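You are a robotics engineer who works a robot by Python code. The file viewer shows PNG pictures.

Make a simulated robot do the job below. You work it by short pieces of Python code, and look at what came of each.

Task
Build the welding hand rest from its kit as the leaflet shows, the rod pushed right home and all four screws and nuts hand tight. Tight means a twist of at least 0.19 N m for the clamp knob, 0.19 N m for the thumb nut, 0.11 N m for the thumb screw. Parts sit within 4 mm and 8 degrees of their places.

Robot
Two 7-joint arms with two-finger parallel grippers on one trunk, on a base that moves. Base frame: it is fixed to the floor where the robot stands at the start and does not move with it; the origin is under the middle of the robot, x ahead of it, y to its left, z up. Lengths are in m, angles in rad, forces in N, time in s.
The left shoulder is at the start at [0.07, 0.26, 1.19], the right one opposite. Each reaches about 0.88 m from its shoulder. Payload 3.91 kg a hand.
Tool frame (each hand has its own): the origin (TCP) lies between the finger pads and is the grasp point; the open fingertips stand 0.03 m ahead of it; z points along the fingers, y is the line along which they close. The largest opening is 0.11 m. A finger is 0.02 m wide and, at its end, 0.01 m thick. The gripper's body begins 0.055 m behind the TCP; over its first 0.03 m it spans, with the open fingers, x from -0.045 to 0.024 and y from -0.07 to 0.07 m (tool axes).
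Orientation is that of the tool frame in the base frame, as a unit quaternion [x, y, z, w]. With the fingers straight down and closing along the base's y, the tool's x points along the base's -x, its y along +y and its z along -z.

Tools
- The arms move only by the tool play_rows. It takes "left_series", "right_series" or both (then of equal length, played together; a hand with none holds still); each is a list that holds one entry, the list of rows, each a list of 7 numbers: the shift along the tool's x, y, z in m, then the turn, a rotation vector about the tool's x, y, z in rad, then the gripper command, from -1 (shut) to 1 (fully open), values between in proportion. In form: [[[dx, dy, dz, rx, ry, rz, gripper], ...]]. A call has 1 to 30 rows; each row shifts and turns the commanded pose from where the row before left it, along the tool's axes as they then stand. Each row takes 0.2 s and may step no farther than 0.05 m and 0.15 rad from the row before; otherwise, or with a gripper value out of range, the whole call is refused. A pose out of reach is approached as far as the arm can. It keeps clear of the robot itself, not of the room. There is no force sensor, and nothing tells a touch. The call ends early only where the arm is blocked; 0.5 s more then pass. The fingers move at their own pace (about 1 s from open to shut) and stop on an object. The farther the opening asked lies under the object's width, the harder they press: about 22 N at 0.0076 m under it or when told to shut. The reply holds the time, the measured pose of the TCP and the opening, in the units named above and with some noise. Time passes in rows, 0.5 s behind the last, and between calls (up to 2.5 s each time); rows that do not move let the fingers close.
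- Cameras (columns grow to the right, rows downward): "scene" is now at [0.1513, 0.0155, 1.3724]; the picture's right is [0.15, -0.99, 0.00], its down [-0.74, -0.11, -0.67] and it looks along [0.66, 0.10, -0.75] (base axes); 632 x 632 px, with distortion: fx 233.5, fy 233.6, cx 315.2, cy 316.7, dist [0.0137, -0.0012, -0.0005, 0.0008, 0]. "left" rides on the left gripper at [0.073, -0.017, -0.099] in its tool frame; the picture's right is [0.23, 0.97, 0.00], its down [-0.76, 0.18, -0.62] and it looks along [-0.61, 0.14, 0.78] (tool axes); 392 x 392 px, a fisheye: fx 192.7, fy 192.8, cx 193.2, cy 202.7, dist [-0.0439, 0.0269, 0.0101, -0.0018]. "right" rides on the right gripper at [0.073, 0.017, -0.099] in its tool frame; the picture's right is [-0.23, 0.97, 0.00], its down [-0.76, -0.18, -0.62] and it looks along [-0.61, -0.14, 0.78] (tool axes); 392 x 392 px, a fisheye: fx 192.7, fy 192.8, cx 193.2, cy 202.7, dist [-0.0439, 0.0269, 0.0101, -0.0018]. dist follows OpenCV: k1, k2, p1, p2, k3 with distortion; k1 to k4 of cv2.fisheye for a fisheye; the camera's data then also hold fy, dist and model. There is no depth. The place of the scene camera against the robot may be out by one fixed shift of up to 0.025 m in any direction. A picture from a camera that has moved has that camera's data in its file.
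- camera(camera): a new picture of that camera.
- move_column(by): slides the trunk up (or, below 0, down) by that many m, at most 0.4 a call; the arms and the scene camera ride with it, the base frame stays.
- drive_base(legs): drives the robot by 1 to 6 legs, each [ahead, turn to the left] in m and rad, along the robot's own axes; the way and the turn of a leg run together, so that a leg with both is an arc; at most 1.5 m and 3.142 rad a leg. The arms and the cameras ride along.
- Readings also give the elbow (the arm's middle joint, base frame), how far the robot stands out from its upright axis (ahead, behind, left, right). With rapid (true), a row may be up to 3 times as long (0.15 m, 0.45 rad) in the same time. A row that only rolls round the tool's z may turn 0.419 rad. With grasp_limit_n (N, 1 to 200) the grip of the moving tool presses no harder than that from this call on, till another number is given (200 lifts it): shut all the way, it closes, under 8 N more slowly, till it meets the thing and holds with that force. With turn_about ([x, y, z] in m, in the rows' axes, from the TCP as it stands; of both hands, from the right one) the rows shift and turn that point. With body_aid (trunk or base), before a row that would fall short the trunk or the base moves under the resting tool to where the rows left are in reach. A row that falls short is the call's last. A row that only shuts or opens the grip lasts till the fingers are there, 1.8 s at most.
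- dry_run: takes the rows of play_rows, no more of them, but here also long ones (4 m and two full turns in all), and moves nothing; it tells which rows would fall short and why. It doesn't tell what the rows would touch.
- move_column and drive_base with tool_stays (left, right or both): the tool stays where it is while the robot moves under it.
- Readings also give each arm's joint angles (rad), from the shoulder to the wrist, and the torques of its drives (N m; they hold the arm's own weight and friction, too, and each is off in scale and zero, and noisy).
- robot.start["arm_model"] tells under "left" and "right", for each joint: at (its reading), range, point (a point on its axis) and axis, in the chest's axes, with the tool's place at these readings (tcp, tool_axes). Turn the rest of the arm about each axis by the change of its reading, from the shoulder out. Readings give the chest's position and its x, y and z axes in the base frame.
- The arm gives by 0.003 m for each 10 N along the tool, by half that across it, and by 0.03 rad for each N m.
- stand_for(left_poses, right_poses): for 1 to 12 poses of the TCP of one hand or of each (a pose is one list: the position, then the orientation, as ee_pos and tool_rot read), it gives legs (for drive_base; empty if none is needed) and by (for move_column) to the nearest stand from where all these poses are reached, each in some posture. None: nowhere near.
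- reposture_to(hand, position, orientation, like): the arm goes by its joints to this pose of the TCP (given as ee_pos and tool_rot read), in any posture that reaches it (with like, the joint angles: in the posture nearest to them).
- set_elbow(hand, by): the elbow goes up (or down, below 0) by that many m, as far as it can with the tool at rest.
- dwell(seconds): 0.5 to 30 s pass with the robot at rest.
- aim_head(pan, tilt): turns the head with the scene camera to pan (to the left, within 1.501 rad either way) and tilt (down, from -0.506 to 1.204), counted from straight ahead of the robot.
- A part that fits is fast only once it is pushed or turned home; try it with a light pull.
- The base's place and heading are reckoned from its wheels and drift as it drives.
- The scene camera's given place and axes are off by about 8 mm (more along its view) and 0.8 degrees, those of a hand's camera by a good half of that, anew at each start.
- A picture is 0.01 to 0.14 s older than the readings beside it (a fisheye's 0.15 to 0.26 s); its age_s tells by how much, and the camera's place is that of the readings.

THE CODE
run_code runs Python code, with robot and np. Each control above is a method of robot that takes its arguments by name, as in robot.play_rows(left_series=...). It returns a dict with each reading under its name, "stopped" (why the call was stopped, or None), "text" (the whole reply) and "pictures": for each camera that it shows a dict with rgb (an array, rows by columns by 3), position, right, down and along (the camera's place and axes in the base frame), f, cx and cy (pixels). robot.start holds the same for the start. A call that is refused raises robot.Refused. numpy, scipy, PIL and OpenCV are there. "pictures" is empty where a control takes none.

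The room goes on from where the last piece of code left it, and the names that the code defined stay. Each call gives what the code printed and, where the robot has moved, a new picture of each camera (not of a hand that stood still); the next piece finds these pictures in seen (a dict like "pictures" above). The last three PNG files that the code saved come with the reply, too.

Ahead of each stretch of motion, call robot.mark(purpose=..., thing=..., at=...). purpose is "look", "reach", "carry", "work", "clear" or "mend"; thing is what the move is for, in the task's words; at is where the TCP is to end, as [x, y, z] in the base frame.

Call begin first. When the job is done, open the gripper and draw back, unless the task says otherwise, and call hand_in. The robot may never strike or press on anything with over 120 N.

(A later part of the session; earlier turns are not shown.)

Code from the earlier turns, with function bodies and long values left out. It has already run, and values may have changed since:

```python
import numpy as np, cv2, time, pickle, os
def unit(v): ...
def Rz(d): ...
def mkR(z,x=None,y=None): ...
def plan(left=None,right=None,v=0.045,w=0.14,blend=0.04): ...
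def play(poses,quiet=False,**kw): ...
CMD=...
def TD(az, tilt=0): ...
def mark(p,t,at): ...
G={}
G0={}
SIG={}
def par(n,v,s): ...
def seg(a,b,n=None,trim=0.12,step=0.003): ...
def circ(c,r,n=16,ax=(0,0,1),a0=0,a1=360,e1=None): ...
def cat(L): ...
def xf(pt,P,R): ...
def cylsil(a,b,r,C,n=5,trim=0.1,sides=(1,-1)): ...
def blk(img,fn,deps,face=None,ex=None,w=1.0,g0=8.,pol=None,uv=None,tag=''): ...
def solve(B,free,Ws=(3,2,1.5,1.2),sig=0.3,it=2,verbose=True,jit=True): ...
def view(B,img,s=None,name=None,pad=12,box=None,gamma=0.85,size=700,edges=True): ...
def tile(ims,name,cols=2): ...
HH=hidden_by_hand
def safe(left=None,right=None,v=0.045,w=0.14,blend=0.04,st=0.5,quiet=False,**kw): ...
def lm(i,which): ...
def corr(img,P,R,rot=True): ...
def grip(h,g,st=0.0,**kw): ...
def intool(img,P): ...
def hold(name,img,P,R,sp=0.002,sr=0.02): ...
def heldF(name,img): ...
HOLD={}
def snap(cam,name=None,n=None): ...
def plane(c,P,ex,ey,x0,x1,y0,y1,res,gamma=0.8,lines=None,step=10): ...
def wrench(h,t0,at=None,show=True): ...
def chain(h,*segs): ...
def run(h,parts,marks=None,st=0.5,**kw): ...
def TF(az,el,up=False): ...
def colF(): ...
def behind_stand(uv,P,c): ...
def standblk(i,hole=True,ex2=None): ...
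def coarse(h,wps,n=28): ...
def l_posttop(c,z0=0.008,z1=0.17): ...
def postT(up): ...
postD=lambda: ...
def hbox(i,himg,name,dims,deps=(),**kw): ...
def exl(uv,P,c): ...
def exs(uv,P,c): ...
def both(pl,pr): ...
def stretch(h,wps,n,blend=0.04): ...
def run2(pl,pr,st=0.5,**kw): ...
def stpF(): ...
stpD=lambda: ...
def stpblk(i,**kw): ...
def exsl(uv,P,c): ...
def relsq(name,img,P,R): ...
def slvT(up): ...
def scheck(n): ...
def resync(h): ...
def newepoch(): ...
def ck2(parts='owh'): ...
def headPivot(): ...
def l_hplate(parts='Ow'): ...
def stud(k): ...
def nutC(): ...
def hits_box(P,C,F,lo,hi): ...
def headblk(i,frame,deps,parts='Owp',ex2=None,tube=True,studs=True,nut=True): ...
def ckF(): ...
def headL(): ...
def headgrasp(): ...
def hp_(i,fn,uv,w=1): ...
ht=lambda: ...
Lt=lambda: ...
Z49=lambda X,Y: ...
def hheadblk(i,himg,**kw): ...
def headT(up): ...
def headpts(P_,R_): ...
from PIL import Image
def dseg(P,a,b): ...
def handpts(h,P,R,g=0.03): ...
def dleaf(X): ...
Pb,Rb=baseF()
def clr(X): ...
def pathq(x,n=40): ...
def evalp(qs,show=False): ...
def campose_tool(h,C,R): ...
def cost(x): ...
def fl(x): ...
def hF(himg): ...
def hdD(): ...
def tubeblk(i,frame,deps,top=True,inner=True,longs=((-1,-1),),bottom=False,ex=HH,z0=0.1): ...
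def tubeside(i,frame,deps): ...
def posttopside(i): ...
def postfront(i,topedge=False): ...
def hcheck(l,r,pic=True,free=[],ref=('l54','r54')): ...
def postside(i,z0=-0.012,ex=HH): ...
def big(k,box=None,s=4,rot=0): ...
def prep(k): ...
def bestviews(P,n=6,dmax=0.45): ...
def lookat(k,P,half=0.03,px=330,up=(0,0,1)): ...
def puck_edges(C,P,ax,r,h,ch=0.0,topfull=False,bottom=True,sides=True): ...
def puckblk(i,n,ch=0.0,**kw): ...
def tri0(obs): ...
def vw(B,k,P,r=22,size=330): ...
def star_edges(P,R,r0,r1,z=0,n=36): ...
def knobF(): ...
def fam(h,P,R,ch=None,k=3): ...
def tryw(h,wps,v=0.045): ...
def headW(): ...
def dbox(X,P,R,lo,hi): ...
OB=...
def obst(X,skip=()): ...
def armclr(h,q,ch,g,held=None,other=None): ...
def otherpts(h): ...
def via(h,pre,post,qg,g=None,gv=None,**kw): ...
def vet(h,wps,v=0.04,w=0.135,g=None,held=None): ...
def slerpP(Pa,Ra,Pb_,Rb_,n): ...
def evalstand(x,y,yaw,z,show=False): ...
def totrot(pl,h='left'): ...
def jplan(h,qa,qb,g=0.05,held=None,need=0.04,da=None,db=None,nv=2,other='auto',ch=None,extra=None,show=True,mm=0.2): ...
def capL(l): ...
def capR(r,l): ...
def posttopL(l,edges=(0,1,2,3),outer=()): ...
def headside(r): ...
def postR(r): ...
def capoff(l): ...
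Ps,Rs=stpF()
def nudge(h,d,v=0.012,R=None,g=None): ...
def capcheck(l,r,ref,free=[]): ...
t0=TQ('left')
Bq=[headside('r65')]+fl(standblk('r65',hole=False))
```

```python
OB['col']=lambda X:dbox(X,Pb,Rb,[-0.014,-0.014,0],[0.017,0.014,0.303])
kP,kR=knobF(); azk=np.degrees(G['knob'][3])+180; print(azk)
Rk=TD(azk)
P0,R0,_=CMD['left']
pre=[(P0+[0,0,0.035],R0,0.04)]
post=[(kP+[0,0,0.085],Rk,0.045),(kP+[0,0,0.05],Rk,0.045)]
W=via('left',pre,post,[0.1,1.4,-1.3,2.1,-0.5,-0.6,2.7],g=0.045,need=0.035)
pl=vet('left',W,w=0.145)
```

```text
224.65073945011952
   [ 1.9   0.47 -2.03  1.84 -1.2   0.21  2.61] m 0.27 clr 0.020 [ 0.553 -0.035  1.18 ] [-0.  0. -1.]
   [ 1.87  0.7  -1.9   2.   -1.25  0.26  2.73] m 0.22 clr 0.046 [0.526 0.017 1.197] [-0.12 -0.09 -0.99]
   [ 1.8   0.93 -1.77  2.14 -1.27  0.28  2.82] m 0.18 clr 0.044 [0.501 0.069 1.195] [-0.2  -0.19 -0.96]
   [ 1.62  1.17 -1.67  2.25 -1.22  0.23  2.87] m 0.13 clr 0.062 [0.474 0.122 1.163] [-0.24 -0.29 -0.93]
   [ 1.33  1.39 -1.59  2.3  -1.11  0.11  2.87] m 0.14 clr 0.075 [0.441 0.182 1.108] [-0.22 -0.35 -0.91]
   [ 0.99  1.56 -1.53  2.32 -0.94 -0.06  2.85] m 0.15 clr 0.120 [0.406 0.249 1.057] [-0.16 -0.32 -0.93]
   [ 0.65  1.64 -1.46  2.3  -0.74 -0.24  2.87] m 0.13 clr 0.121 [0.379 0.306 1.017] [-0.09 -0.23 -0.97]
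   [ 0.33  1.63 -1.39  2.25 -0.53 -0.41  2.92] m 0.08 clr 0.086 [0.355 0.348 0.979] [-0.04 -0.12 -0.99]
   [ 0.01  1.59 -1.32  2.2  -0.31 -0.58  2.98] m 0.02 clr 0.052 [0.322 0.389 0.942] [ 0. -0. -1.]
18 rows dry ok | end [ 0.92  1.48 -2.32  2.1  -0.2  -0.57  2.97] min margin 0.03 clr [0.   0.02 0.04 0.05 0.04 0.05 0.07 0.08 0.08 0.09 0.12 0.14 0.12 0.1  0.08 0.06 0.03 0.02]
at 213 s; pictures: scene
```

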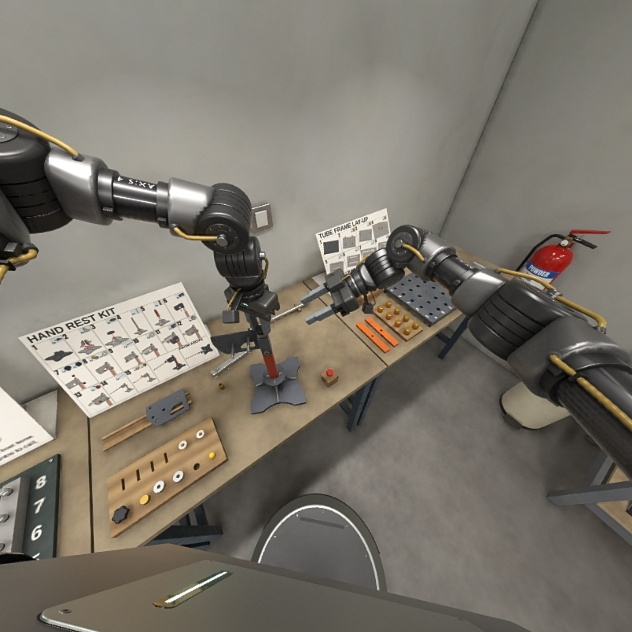

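```python
azk-=60; Rk=TD(azk)
post=[(kP+[0,0,0.085],Rk,0.045),(kP+[0,0,0.05],Rk,0.045)]
pre=[(P0+[0,0,0.040],R0,0.04)]
W=via('left',pre,post,[0.1,1.4,-1.3,2.1,-0.5,-0.6,1.9],g=0.045,need=0.035)
pl=vet('left',W,w=0.145)
mark('clear','black cap',pre[0][0])
play({'left':[(P0+[0,0,0.004],R0,0.0),(P0+[0,0,0.008],R0,0.0)]},quiet=True)
grip('left',0.04)
pl=plan(left=W,v=0.04,w=0.145)['left']
run('left',[pl[:2],pl[2:]],{1:('reach','clamp knob',kP+[0,0,0.017])})
snap('left','l66');snap('right','r66')
def knobblk(l): return blk(l,lambda c:star_edges(*knobF(),*G['knobS'][:2]),['knob','knobS'],ex=HH)
Bn=lm('l66',['nutA','nutB','washA','washB'])+[puckblk('l66','tscr',topfull=True),knobblk('l66')]
solve(Bn,[],Ws=(3,2,1.2,1)); print(intool('l66',kP)*1000)
Bq=[headside('r66')]+fl(standblk('r66',hole=False)); G['j_r66']=G['j_r65'].copy(); solve(Bq,[],Ws=(2,1.2))
tile([view(Bn,'l66',box=(40,110,260,280),size=1100),plane(prep('r66'),Ps,Rs[:,0],Rs[:,2],-22,22,-25,30,0.07,step=5,gamma=0.6)],'a.png',2)
```

```text
[ 1.91  0.47 -2.03  1.84 -1.2   0.22  2.61] m 0.26 clr 0.025 [ 0.553 -0.035  1.185] [-0.  0. -1.]
   [ 1.89  0.69 -1.92  2.   -1.25  0.25  2.61] m 0.22 clr 0.045 [0.529 0.02  1.195] [-0.1  -0.07 -0.99]
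   [ 1.81  0.92 -1.81  2.15 -1.27  0.25  2.59] m 0.20 clr 0.037 [0.504 0.073 1.189] [-0.17 -0.16 -0.97]
   [ 1.64  1.15 -1.72  2.25 -1.23  0.19  2.51] m 0.23 clr 0.050 [0.477 0.126 1.156] [-0.21 -0.25 -0.94]
   [ 1.37  1.37 -1.63  2.3  -1.13  0.07  2.37] m 0.21 clr 0.093 [0.443 0.186 1.103] [-0.21 -0.31 -0.93]
   [ 1.03  1.54 -1.56  2.32 -0.98 -0.09  2.23] m 0.20 clr 0.136 [0.408 0.252 1.055] [-0.16 -0.29 -0.94]
   [ 0.69  1.62 -1.48  2.3  -0.78 -0.25  2.1 ] m 0.22 clr 0.119 [0.38  0.307 1.016] [-0.1  -0.21 -0.97]
   [ 0.35  1.63 -1.41  2.25 -0.55 -0.42  2.01] m 0.26 clr 0.084 [0.355 0.348 0.978] [-0.04 -0.11 -0.99]
   [ 0.02  1.59 -1.33  2.2  -0.31 -0.58  1.94] m 0.31 clr 0.052 [0.322 0.389 0.942] [ 0. -0. -1.]
18 rows dry ok | end [ 1.1   1.46 -2.54  2.1  -0.17 -0.57  1.93] min margin 0.03 clr [0.   0.03 0.04 0.04 0.03 0.04 0.06 0.08 0.1  0.11 0.13 0.14 0.12 0.1  0.08 0.06 0.03 0.02]
left P [ 0.5545 -0.0344  1.1532] err mm [1.4 0.1 0.3] (read [ 1.4 -0.2  0.6] ) rot err deg [ 0.01 -0.02  0.01] gap 0.0408 
   q [ 1.86  0.46 -2.05  1.83 -1.17  0.16  2.61] tq [24.5  -0.26 10.31 -1.35  0.02  0.05  0.03]
left P [0.3212 0.3905 0.9089] err mm [-0.5  1.5  1.7] (read [-0.7 -0.8  1.7] ) rot err deg [ 0.15  0.1  -0.03] gap 0.0444 
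   q [ 0.85  1.5  -2.24  2.12 -0.22 -0.58  1.92] tq [ 2.2   8.66  2.4   4.07 -0.08  0.1   0.  ]
  l66 nutA 15/16 0.21 | nutB 11/16 0.29 | washA 0/16 0.00 | washB 0/16 0.00 |  12/29 0.47 |  35/36 0.48
[ 1.7124 -0.4749 51.344 ]
  r66  24/24 0.38 | plate 22/56 0.20 | collar 21/28 0.32
at 220 s; pictures: scene, left
```

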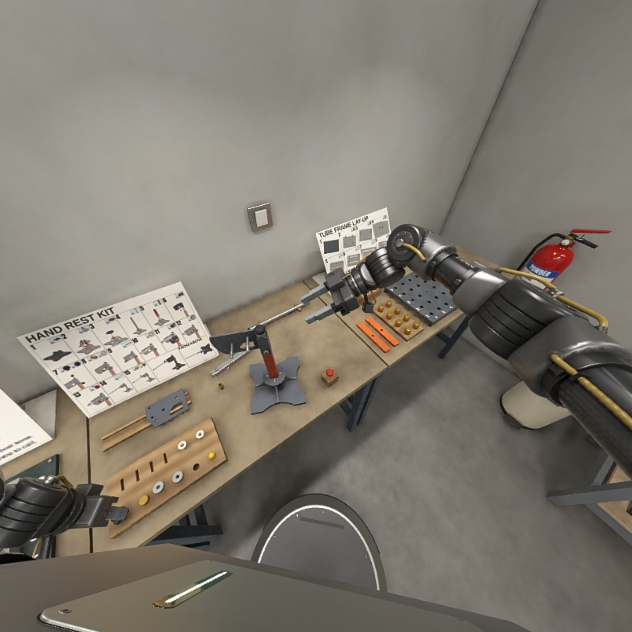

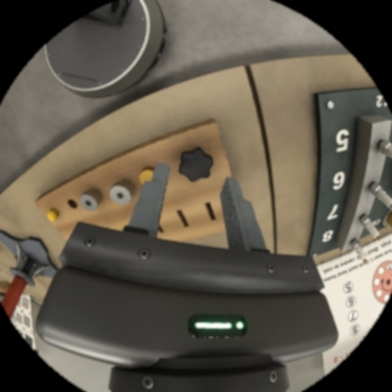

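```python
_tile=tile
def tile(ims,name='a.png',cols=2):
    r=_tile(ims,name,cols); im=Image.open(name)
    if max(im.size)>1990:
        s=1990/max(im.size); im.resize((int(im.size[0]*s),int(im.size[1]*s)),Image.LANCZOS).save(name)
    return r
P,R=corr('l66',kP+[0,0,0.017],Rk)[:2]
mark('reach','clamp knob',P)
safe(left=[(P+[0,0,0.016],R,0.043),(P,R,0.043)],v=0.015)
snap('left','l67')
Bn=lm('l67',['nutA','nutB'])+[knobblk('l67')]
G['j_l67']=G['j_l66'].copy(); solve(Bn,[],Ws=(2.5,1.5,1)); print(intool('l67',kP)*1000)
tile([view(Bn,'l67',box=(40,110,260,280),size=1100),plane(prep('r66'),Ps,Rs[:,0],Rs[:,2],-22,22,-25,30,0.07,step=5,gamma=0.6)],'a.png',2)
```

```text
left P [0.3185 0.3881 0.875 ] err mm [-1.5 -0.9  2.2] (read [-1.1 -0.3  1.3] ) rot err deg [0.15 0.02 0.02] gap 0.0434 
   q [ 0.64  1.4  -2.11  2.   -0.14 -0.56  1.91] tq [ 3.18 10.99  1.97  3.9  -0.07  0.08 -0.02]
  l67 nutA 7/16 0.10 | nutB 0/16 0.00 |  34/36 0.53
[-0.2213  0.6749 16.8866]
at 222 s; pictures: scene, left, a.png
```

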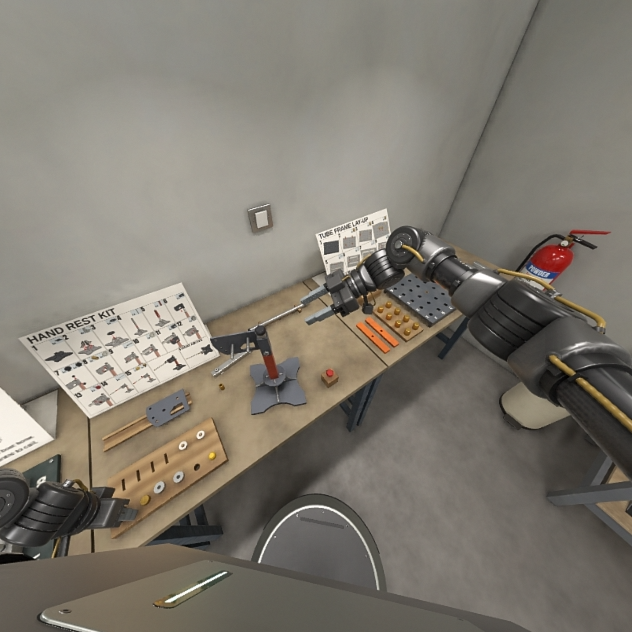

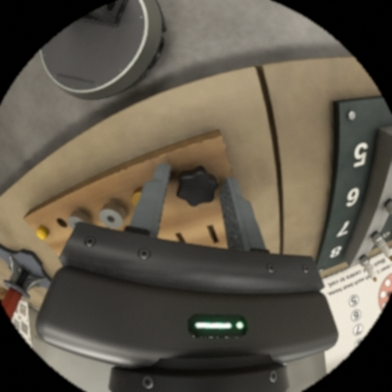

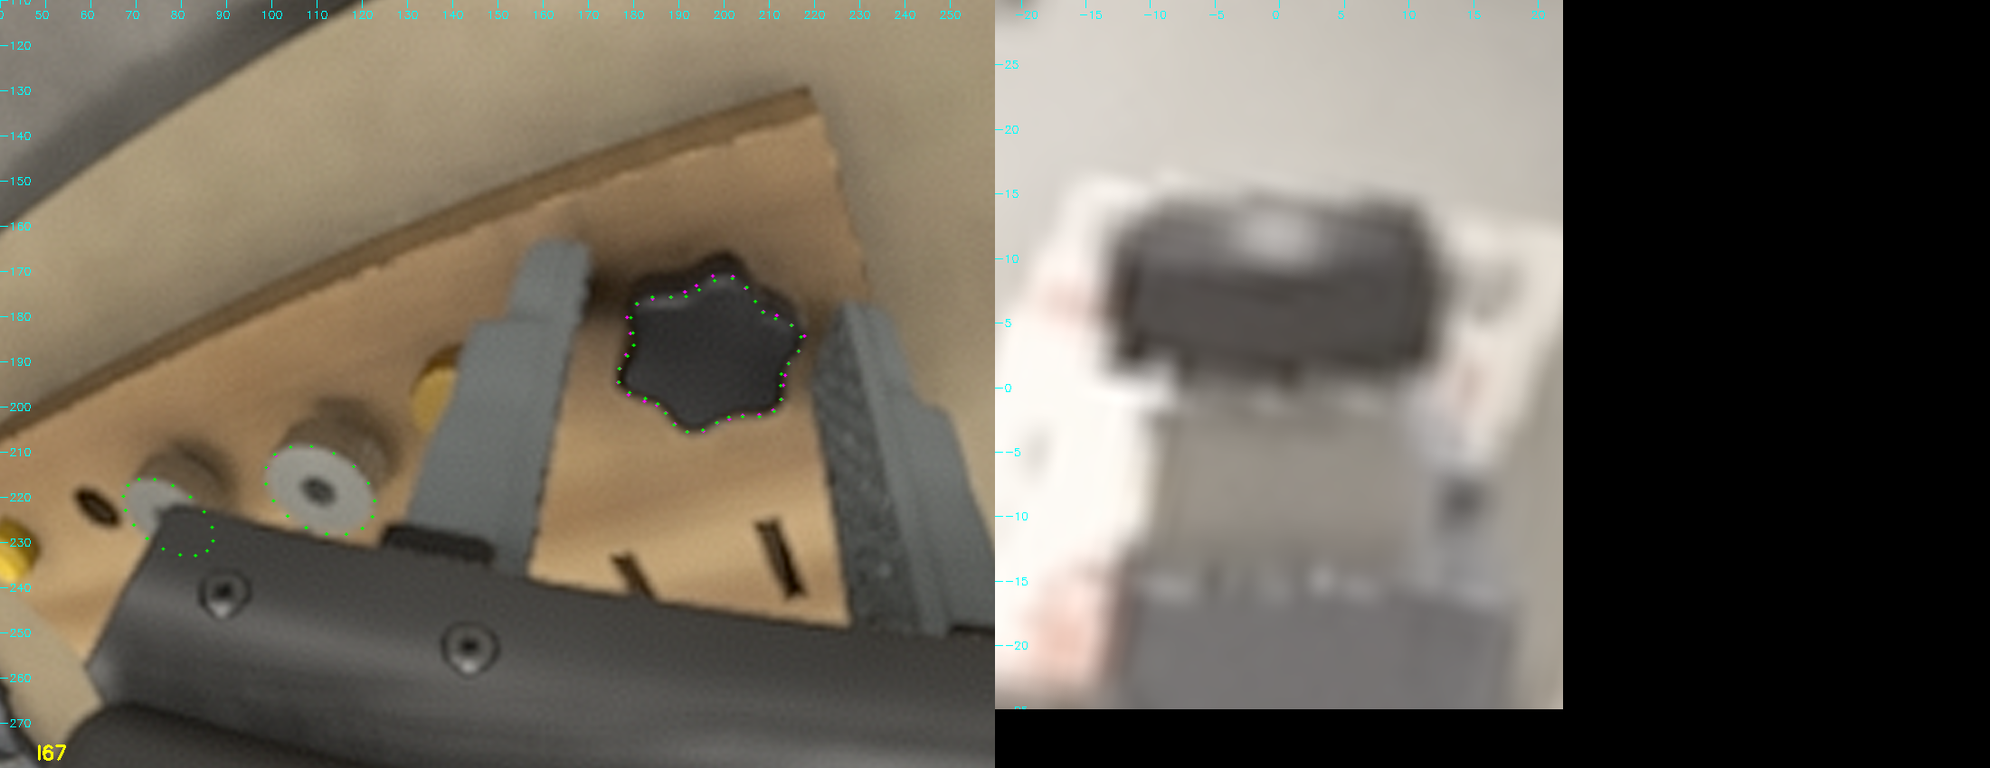

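```python
hold('hk','l67',kP.copy(),kR.copy())
Ph,Rh=headW(); print(Ph,Rh)
Rin=mkR(Rh[:,0],x=Rh[:,2])@Rz(25)
Pn=Ph+Rh@np.array([-0.0208,0,0.019]); print(Pn)
Phov=Pn-Rh[:,0]*0.066
P0,R0,_=CMD['left']
pre=[(P0+[0,0,0.04],R0,0.0)]
post=[(Phov-Rh[:,0]*0.02,Rin,0.0),(Phov,Rin,0.0)]
heldk=np.array([[0,0,0.055]])
W=via('left',pre,post,[-0.2,0.05,-0.79,1.88,1.1,0.02,2.55],g=0.03,gv=0.0,held=heldk,need=0.035)
sv=CMD['left']; CMD['left']=(sv[0],sv[1],0.0); pl=vet('left',W,w=0.145,held=heldk); CMD['left']=sv
```

```text
[ 0.5553 -0.0341  1.0271] [[ 0.9938  0.1111  0.0002]
 [-0.1111  0.9937  0.0119]
 [ 0.0012 -0.0119  0.9999]]
[ 0.5346 -0.0316  1.0461]
   [ 0.7   1.51 -2.08  2.12 -0.23 -0.58  1.91] m 0.40 clr -0.002 [0.32  0.389 0.913] [-0. -0. -1.]
   [ 0.54  1.61 -1.91  2.22 -0.1  -0.45  2.07] m 0.30 clr 0.038 [0.326 0.353 0.952] [ 0.04 -0.19 -0.98]
   [ 0.38  1.66 -1.75  2.29  0.08 -0.33  2.21] m 0.22 clr 0.077 [0.342 0.306 0.988] [ 0.11 -0.38 -0.92]
   [ 0.22  1.59 -1.64  2.31  0.35 -0.23  2.31] m 0.20 clr 0.105 [0.361 0.242 1.007] [ 0.21 -0.59 -0.78]
   [ 0.05  1.38 -1.57  2.27  0.7  -0.14  2.37] m 0.24 clr 0.112 [0.375 0.176 1.011] [ 0.38 -0.74 -0.55]
   [-0.09  1.08 -1.47  2.19  1.   -0.07  2.4 ] m 0.32 clr 0.089 [0.382 0.119 1.011] [ 0.6  -0.74 -0.3 ]
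   [-0.18  0.74 -1.3   2.1   1.15 -0.01  2.43] m 0.31 clr 0.081 [0.391 0.06  1.018] [ 0.79 -0.61 -0.1 ]
   [-0.24  0.38 -1.05  2.01  1.15  0.04  2.47] m 0.32 clr 0.054 [0.416 0.006 1.036] [ 0.92 -0.38  0.02]
   [-0.27  0.02 -0.76  1.92  1.06  0.09  2.51] m 0.41 clr 0.016 [ 0.449 -0.022  1.046] [ 0.99 -0.11  0.  ]
24 rows dry ok | end [-0.04  0.17 -1.07  1.86  1.42 -0.07  2.61] min margin 0.03 clr [-0.02  0.    0.02  0.04  0.06  0.08  0.09  0.1   0.11  0.11  0.12  0.11  0.1   0.09  0.09  0.08  0.08  0.08  0.07  0.05  0.04  0.02  0.01 -0.  ]
at 222 s; pictures: scene
```

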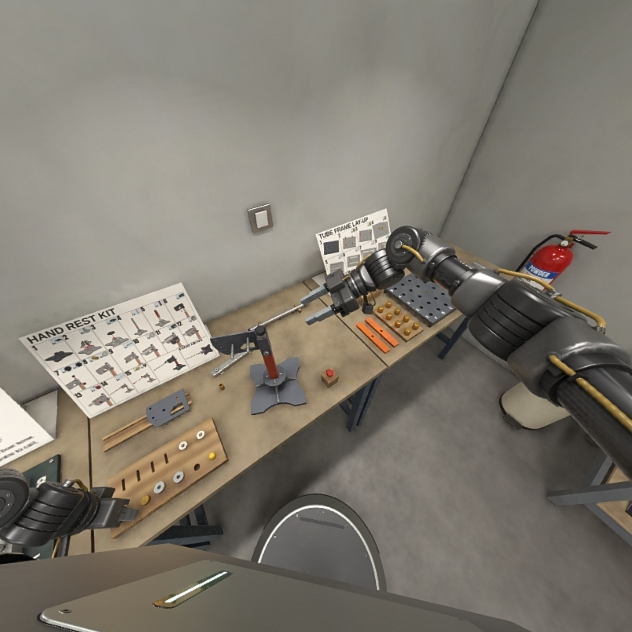

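```python
grip('left',0.0)
mark('carry','clamp knob',Phov)
parts_=chain('left',([(P0+[0,0,0.028],R0,0.0)],dict(v=0.014)),(W,dict(v=0.04,w=0.145)))
run('left',parts_)
snap('left','l68');snap('right','r68')
tile([big('l68',(110,90,290,270),5),big('r68',(170,50,290,150),8)],'a.png',2)
```

```text
left P [0.3187 0.3884 0.8749] err mm [-1.2 -0.6  2.1] (read [-0.8 -0.1  1.2] ) rot err deg [0.15 0.03 0.03] gap 0.0312 
   q [ 0.64  1.4  -2.11  2.   -0.14 -0.56  1.91] tq [1.77 9.68 2.2  2.54 0.01 0.06 0.03]
left P [ 0.4687 -0.0221  1.0463] err mm [-0.4  2.1  0.3] (read [ 0.2  0.5 -0. ] ) rot err deg [-0.11  0.17  0.22] gap 0.0312 
   q [-0.17  0.09 -0.85  1.89  1.19  0.01  2.56] tq [ 4.45 -0.99  0.73  8.13 -0.25  0.81 -0.03]
at 229 s; pictures: scene, left, a.png
```

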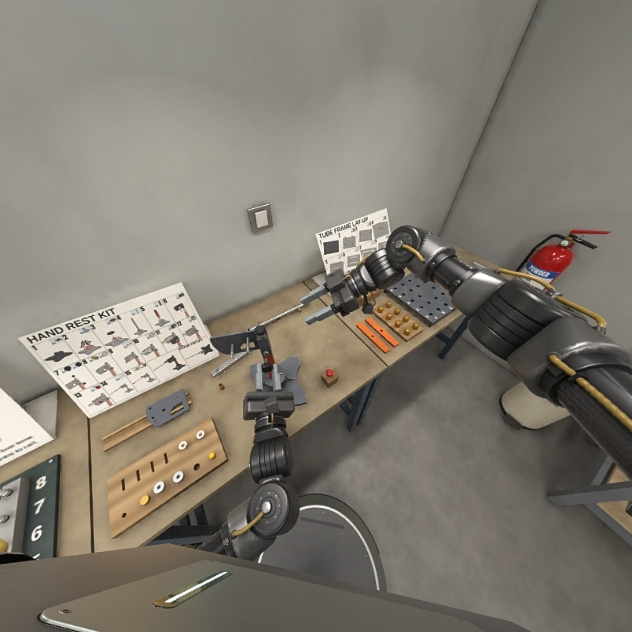

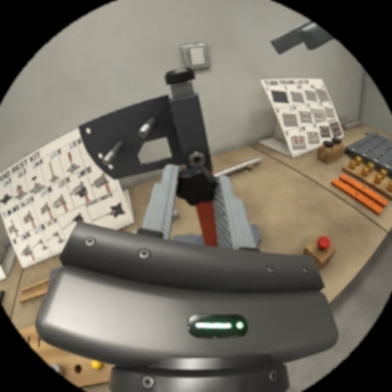

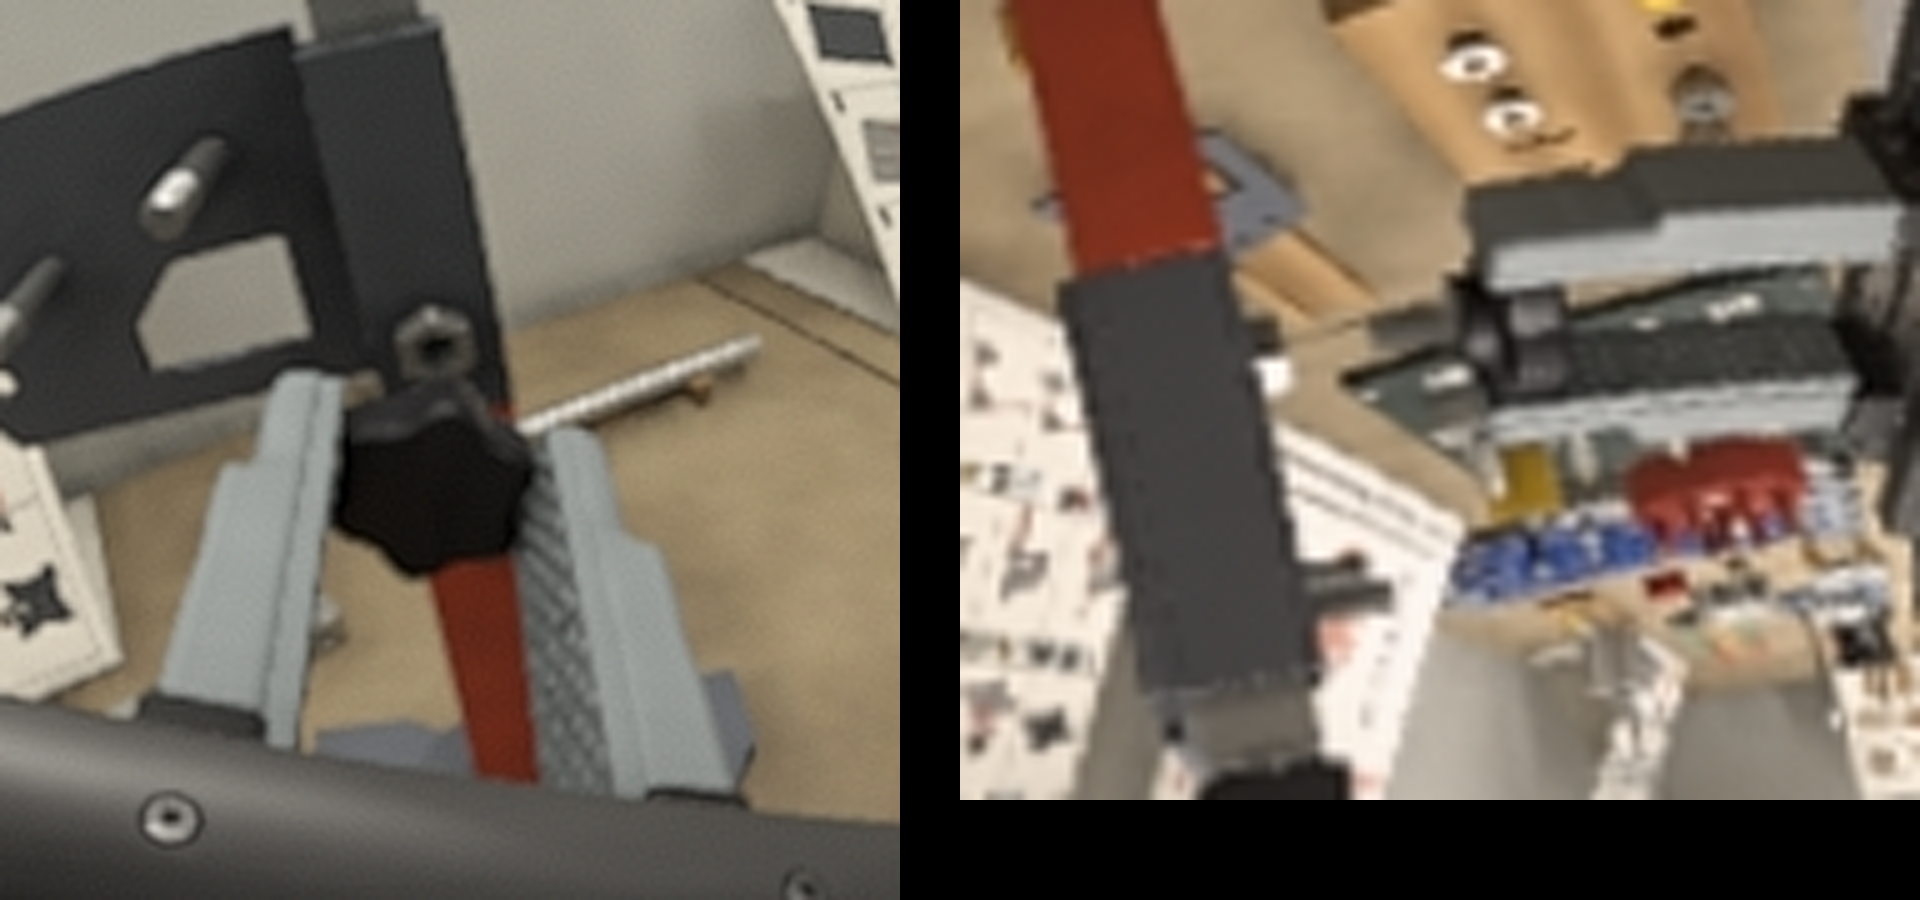

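```python
par('knobL',np.array([0.017,0.032,0.0031]),np.array([0.002,0.004,0.0003]))
par('knH',np.array([0.0028,0.0]),np.array([0.0005,0.0003]))
def knobL(l):
    def fn(c):
        P,R=heldF('hk',l); return star_edges(P,R,*G['knobS'][:2])
    return blk(l,fn,['hk','knobS'],ex=HH)
def shankR(r,l,z0=None):
    def fn(c):
        P,R=heldF('hk',l); z=-R[:,2]; a=P+z*G['knobL'][0]; b=P+z*G['knobL'][1]; e=unit(np.cross(z,c['_C']-b))
        return cat([cylsil(a+z*0.002,b-z*0.001,G['knobL'][2],c['_C'],6,0.1),seg(b-e*0.002,b+e*0.002,2,0.1)])
    return blk(r,fn,['hk','knobL','j_'+l],ex=HH)
def nutface(i,hole=True):
    def fn(c):
        C=np.array([G['knN'][0],G['knH'][1],G['knN'][1]]); rr=G['knN'][2]
        V=[C+rr*np.array([0,np.sin(t),np.cos(t)]) for t in np.radians(np.arange(0,360,60))]
        L=[seg(V[k],V[(k+1)%6],2,0.25) for k in (1,2,3,4)]
        if hole: L.append(circ(C,G['knH'][0],12,(-1,0,0)))
        return xf(cat(L),*headW())
    return blk(i,fn,['hw','knN','knH'],ex=HH)
def nutside(i):
    def fn(c):
        C=np.array([G['knN'][0],0,G['knN'][1]]); rr=G['knN'][2]
        V=[C+rr*np.array([0,np.sin(t),np.cos(t)]) for t in np.radians(np.arange(0,360,60))]
        L=[seg(V[5],V[4],2,0.2),seg(V[0],V[5],2,0.2),seg(V[4],V[4]+[0.005,0,0],2,0.2),seg(V[1],V[1]+[0.005,0,0],2,0.2)]
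        return xf(cat(L),*headW())
    return blk(i,fn,['hw','knN'],ex=HH)
def headfront(l,parts='Owp',longs=((-1,-1),),**kw):
    return fl(headblk(l,headW,['hw'],parts=parts,tube=False,nut=False,**kw))+[tubeblk(l,headW,['hw'],top=False,inner=False,longs=longs,z0=0.15)]
l,r='l68','r68'
print(G['knN'],SIG['knN'])
B=headfront(l)+[headside(r)]+fl(standblk(r,hole=False))
G['j_r68']=G['j_r66'].copy()
solve(B,['hw'],Ws=(3,2,1.5,1))
B+=[knobL(l),shankR(r,l),nutface(l),nutside(r)]
tile([view(B,l,box=(70,80,240,220),size=1100),view(B,r,box=(180,70,250,130),size=880)],'a.png',2)
```

```text
[-0.0208  0.019   0.0077] [0.003 0.004 0.002]
hw         [ 555.63  -32.62 1026.3   -18.54   -8.29  -16.32] +- [0.3  0.68 0.43 2.71 3.69 4.02]
  l68 hplate 47/63 0.40 | studs 11/16 0.87 |  10/10 0.28
  r68  23/24 0.18 | plate 23/56 0.24 | collar 22/28 0.27
at 229 s; pictures: a.png
```

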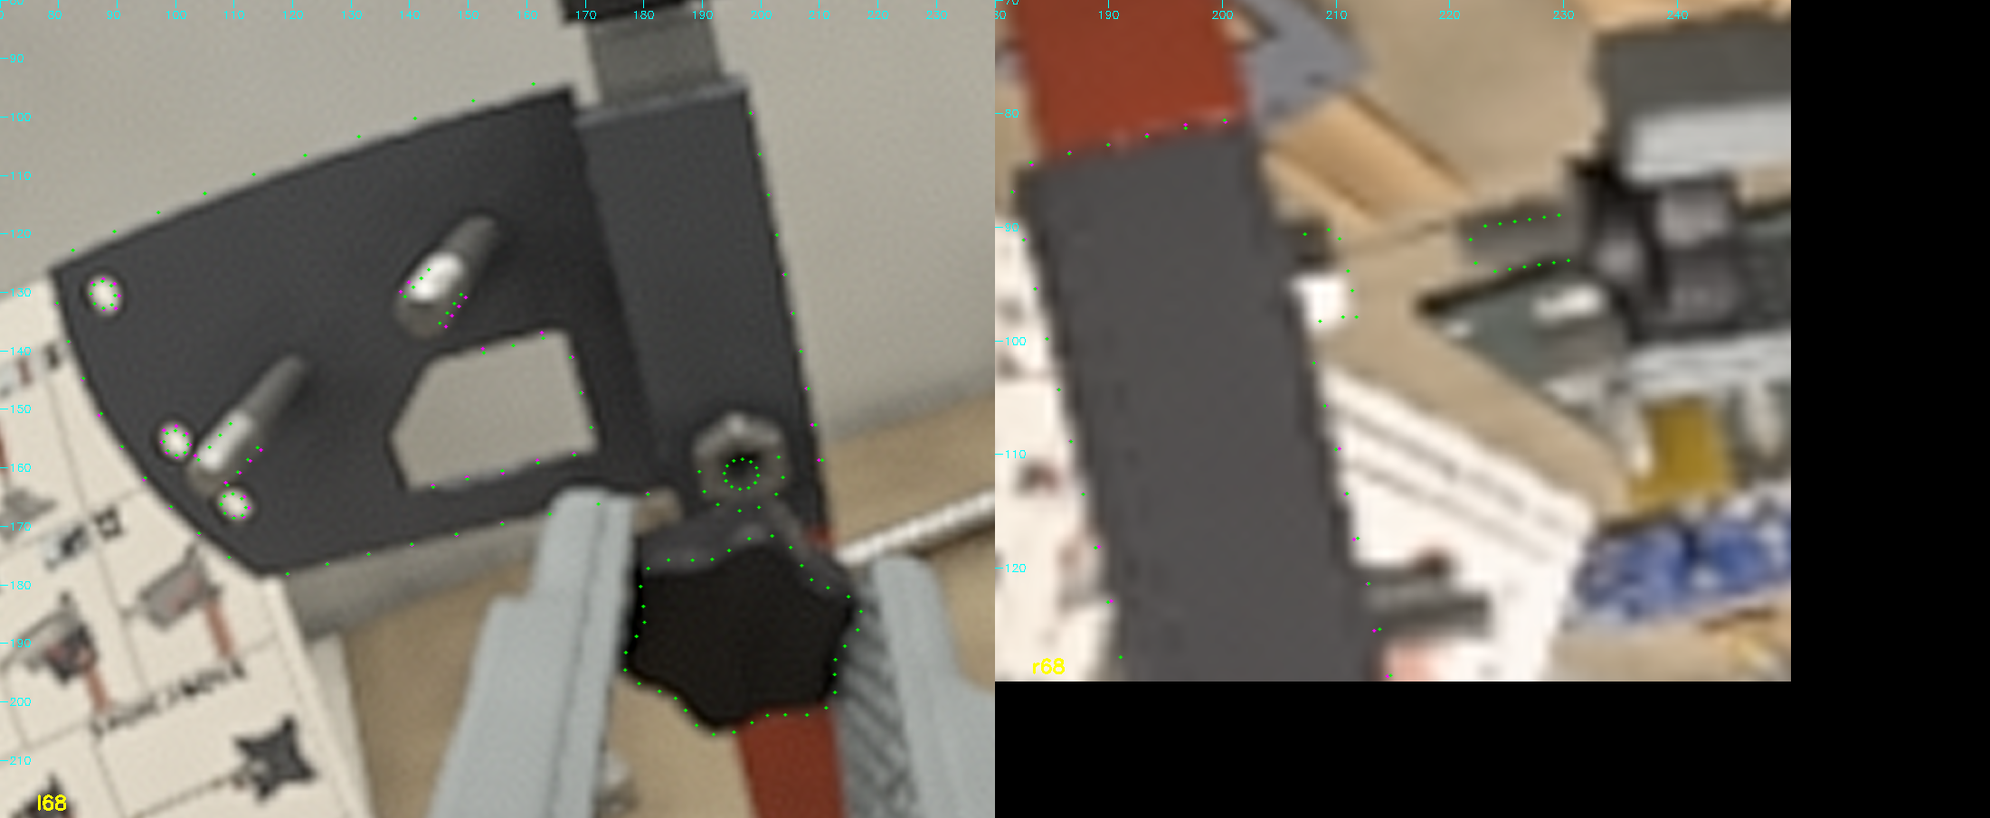

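```python
def extop(uv,P,c):
    Ph,Rh=headW(); Y=(P-Ph)@Rh; return (Y[:,2]>0.083)&(Y[:,0]>0.005)&(Y[:,1]>0.012)
par('hpT',np.array([0.0855]),np.array([0.002]))
def headtop(l):
    def fn(c):
        Ph,Rh=headW(); zc=((c['_C']-Ph)@Rh)[2]; X=G['hdS'][2] if zc<G['hpT'][0] else G['hdS'][0]+G['hdB'][0]
        return xf(seg([X,0.02,G['hpT'][0]],[X,0.125,G['hpT'][0]],10,0.02),Ph,Rh)
    return blk(l,fn,['hw','hpT'],ex=HH)
def headfront(l,parts='Owp',longs=((-1,-1),),ex2=None,studs=False):
    e=extop if ex2 is None else (lambda uv,P,c: extop(uv,P,c)|ex2(uv,P,c))
    return fl(headblk(l,headW,['hw'],parts=parts,tube=False,nut=False,studs=studs,ex2=e))+[headtop(l)]+([tubeblk(l,headW,['hw'],top=False,inner=False,longs=longs,z0=0.15)] if longs else [])
B=headfront(l)+[headside(r)]+fl(standblk(r,hole=False))+[knobL(l),shankR(r,l),nutface(l),nutside(r)]
solve(B,['hw','hpT','knN','knH','hk','knobL'],Ws=(2,1.5,1))
def knoff(l):
    P,R=heldF('hk',l); tip=P-R[:,2]*G['knobL'][1]; Ph,Rh=headW(); N=Ph+Rh@np.array([G['knN'][0],G['knH'][1],G['knN'][1]])
    d=(tip-N)@Rh*1000; print('tip at nut (a,b,z)',np.round(d,2),'tilt b,z',np.round(np.degrees(-R[:,2]@Rh)[1:],2)); return d
d=knoff(l); print(G['j_l68']*1e3,G['j_r68']*1e3)
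tile([view(B,l,box=(70,80,240,220),size=1100),view(B,r,box=(180,70,250,130),size=880)],'a.png',2)
```

```text
hw         [ 555.29  -33.02 1026.57  -19.4    -0.97  -16.33] +- [0.31 0.69 0.43 2.45 4.15 3.86]
hpT        [85.24] +- [0.19]
knN        [-19.01  18.39   9.06] +- [0.29 0.28 0.16]
knH        [ 3.05 -0.29] +- [0.11 0.14]
hk         [-1.37  0.81 18.08 50.15 41.89 -9.07] +- [ 0.27  0.1   0.41 11.47  9.27  9.67]
knobL      [17.   32.58  2.82] +- [2.   0.69 0.14]
  l68 hplate 49/63 0.41 |  10/10 0.17 |  10/10 0.29 |  32/36 0.44 |  19/20 0.38
  r68  22/24 0.19 | plate 23/56 0.25 | collar 22/28 0.27 |  14/14 0.29 |  8/8 0.33
tip at nut (a,b,z) [-16.57   2.15   0.59] tilt b,z [2.31 3.24]
[-1.3922 -0.1585 -0.555   0.0917  0.4482 -0.1158] [-1.0593 -1.1581 -0.5028 -0.869   1.3929  0.2632]
at 229 s; pictures: a.png
```

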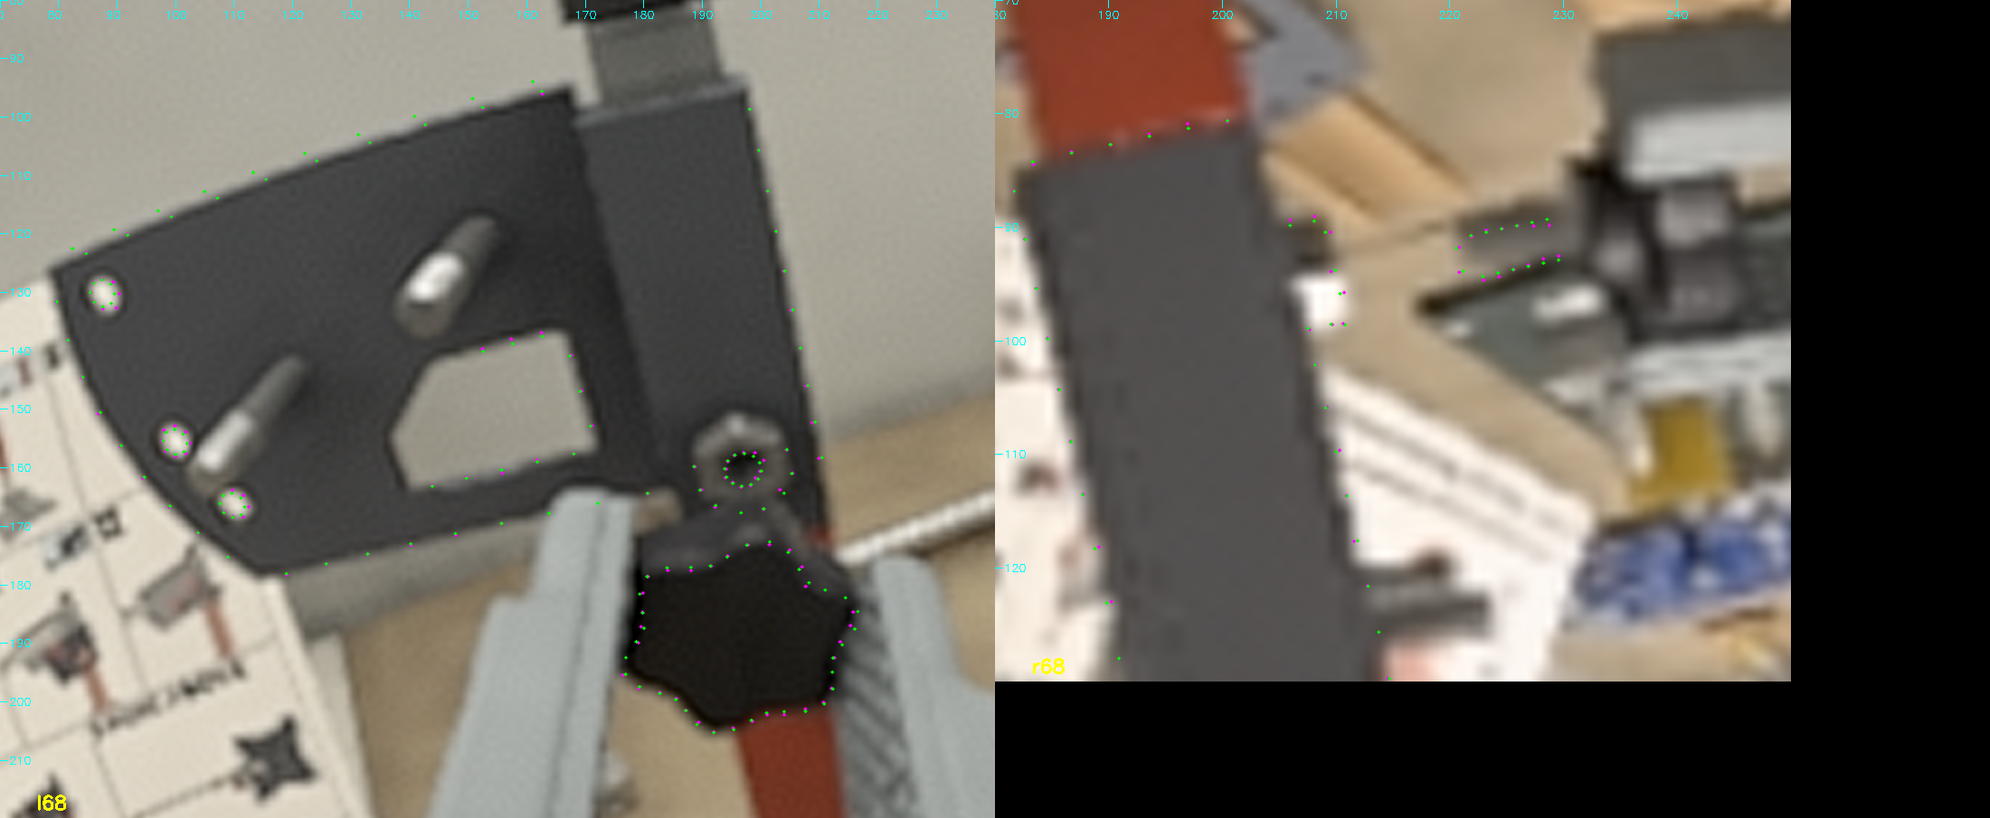

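```python
Ph,Rh=headW(); N=Ph+Rh@np.array([G['knN'][0],0,G['knN'][1]])
c=prep('r68'); zz=unit(N-c['_C']); ey=unit(np.cross(Rh[:,0],zz)); ey*=np.sign(ey[2])
tile([plane(c,N,Rh[:,0],ey,-55,15,-22,22,0.04,step=5,gamma=0.7)],'a.png',1); print(ey@Rh)
print(HOLD['hk'] if 'HOLD' in globals() else None,G0['hk'],SIG['hk'])
```

```text
[0.     0.3447 0.9387]
[[-0.4996  0.8663  0.001 ]
 [ 0.8663  0.4996  0.0017]
 [ 0.001   0.0018 -1.    ]] [-0.0002  0.0007  0.0169  0.      0.      0.    ] [0.002 0.002 0.002 0.02  0.02  0.02 ]
at 229 s; pictures: a.png
```

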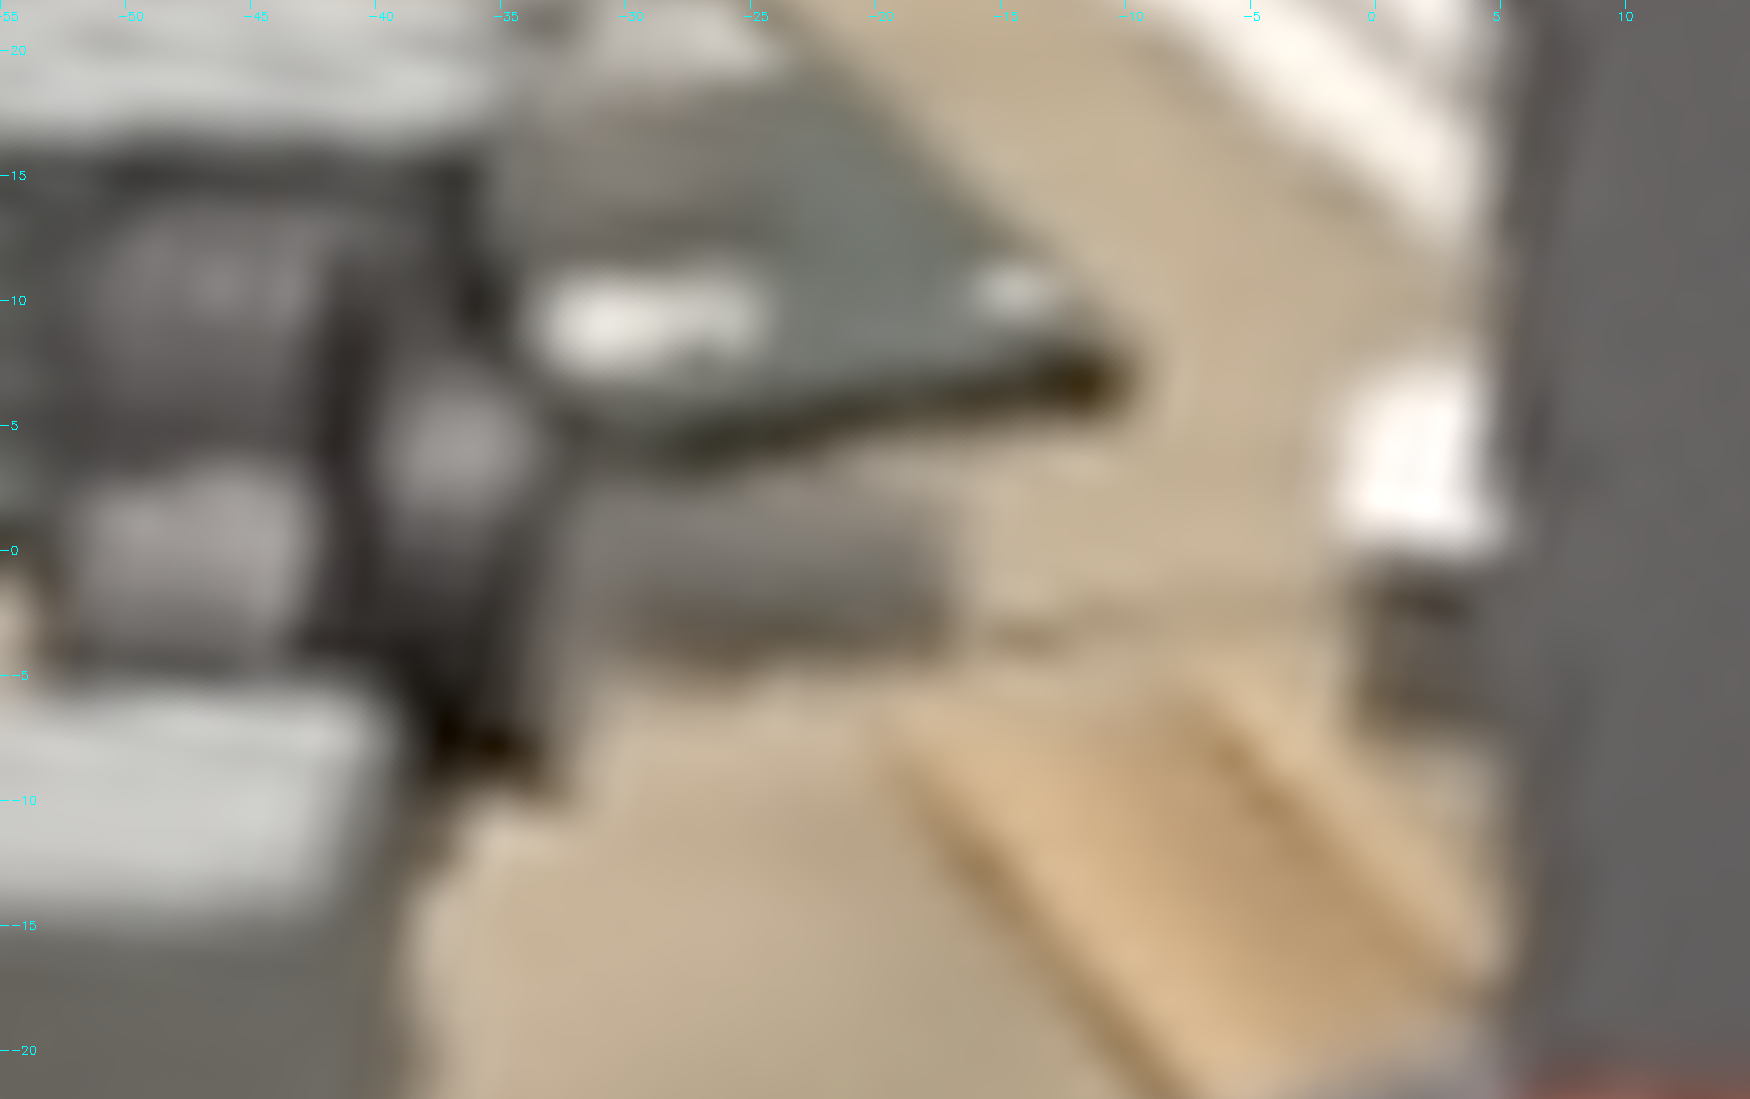

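```python
G['knobL']=np.array([0.017,0.033,0.0039]); G0['knobL']=G['knobL'].copy(); SIG['knobL']=np.array([0.001,0.001,0.0001])
G['hk']=G0['hk'].copy(); G['hk'][1]=0.0003; G0['hk'][1]=0.0002; SIG['hk']=np.array([0.001,0.0004,0.001,0.006,0.006,0.02])
G0['knN']=np.array([-0.0198,0.0188,0.0088]); G['knN']=G0['knN'].copy(); SIG['knN']=np.array([0.0005,0.0005,0.0003])
solve(B,['hw','hpT','knN','knH','hk','knobL'],Ws=(1.5,1))
d=knoff(l); print(G['j_l68']*1e3,G['j_r68']*1e3)
tile([view(B,l,box=(160,140,230,220),size=900),view(B,r,box=(195,75,245,110),size=1000)],'a.png',2)
```

```text
hw         [ 555.29  -33.16 1026.42  -21.61    0.23  -18.33] +- [0.3  0.68 0.43 2.39 3.88 3.57]
hpT        [85.1] +- [0.18]
knN        [-19.44  18.54   9.  ] +- [0.24 0.24 0.14]
knH        [ 3.01 -0.32] +- [0.11 0.14]
hk         [-0.66  0.28 17.87 -1.57 -3.17 -0.41] +- [ 0.27  0.11  0.38  5.56  5.53 10.5 ]
knobL      [17.01 32.13  3.98] +- [1.   0.56 0.09]
  l68 hplate 49/63 0.40 |  10/10 0.21 |  10/10 0.32 |  27/36 0.59 |  18/20 0.37
  r68  23/24 0.20 | plate 23/56 0.24 | collar 22/28 0.27 |  14/14 0.40 |  8/8 0.37
tip at nut (a,b,z) [-16.3    1.48  -1.1 ] tilt b,z [ 0.84 -0.26]
[-0.9555 -0.2287 -1.0901  0.024   0.1805  0.0312] [-1.0738 -1.3072 -0.3156 -0.8698  1.6165  0.1069]
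at 229 s; pictures: a.png
```

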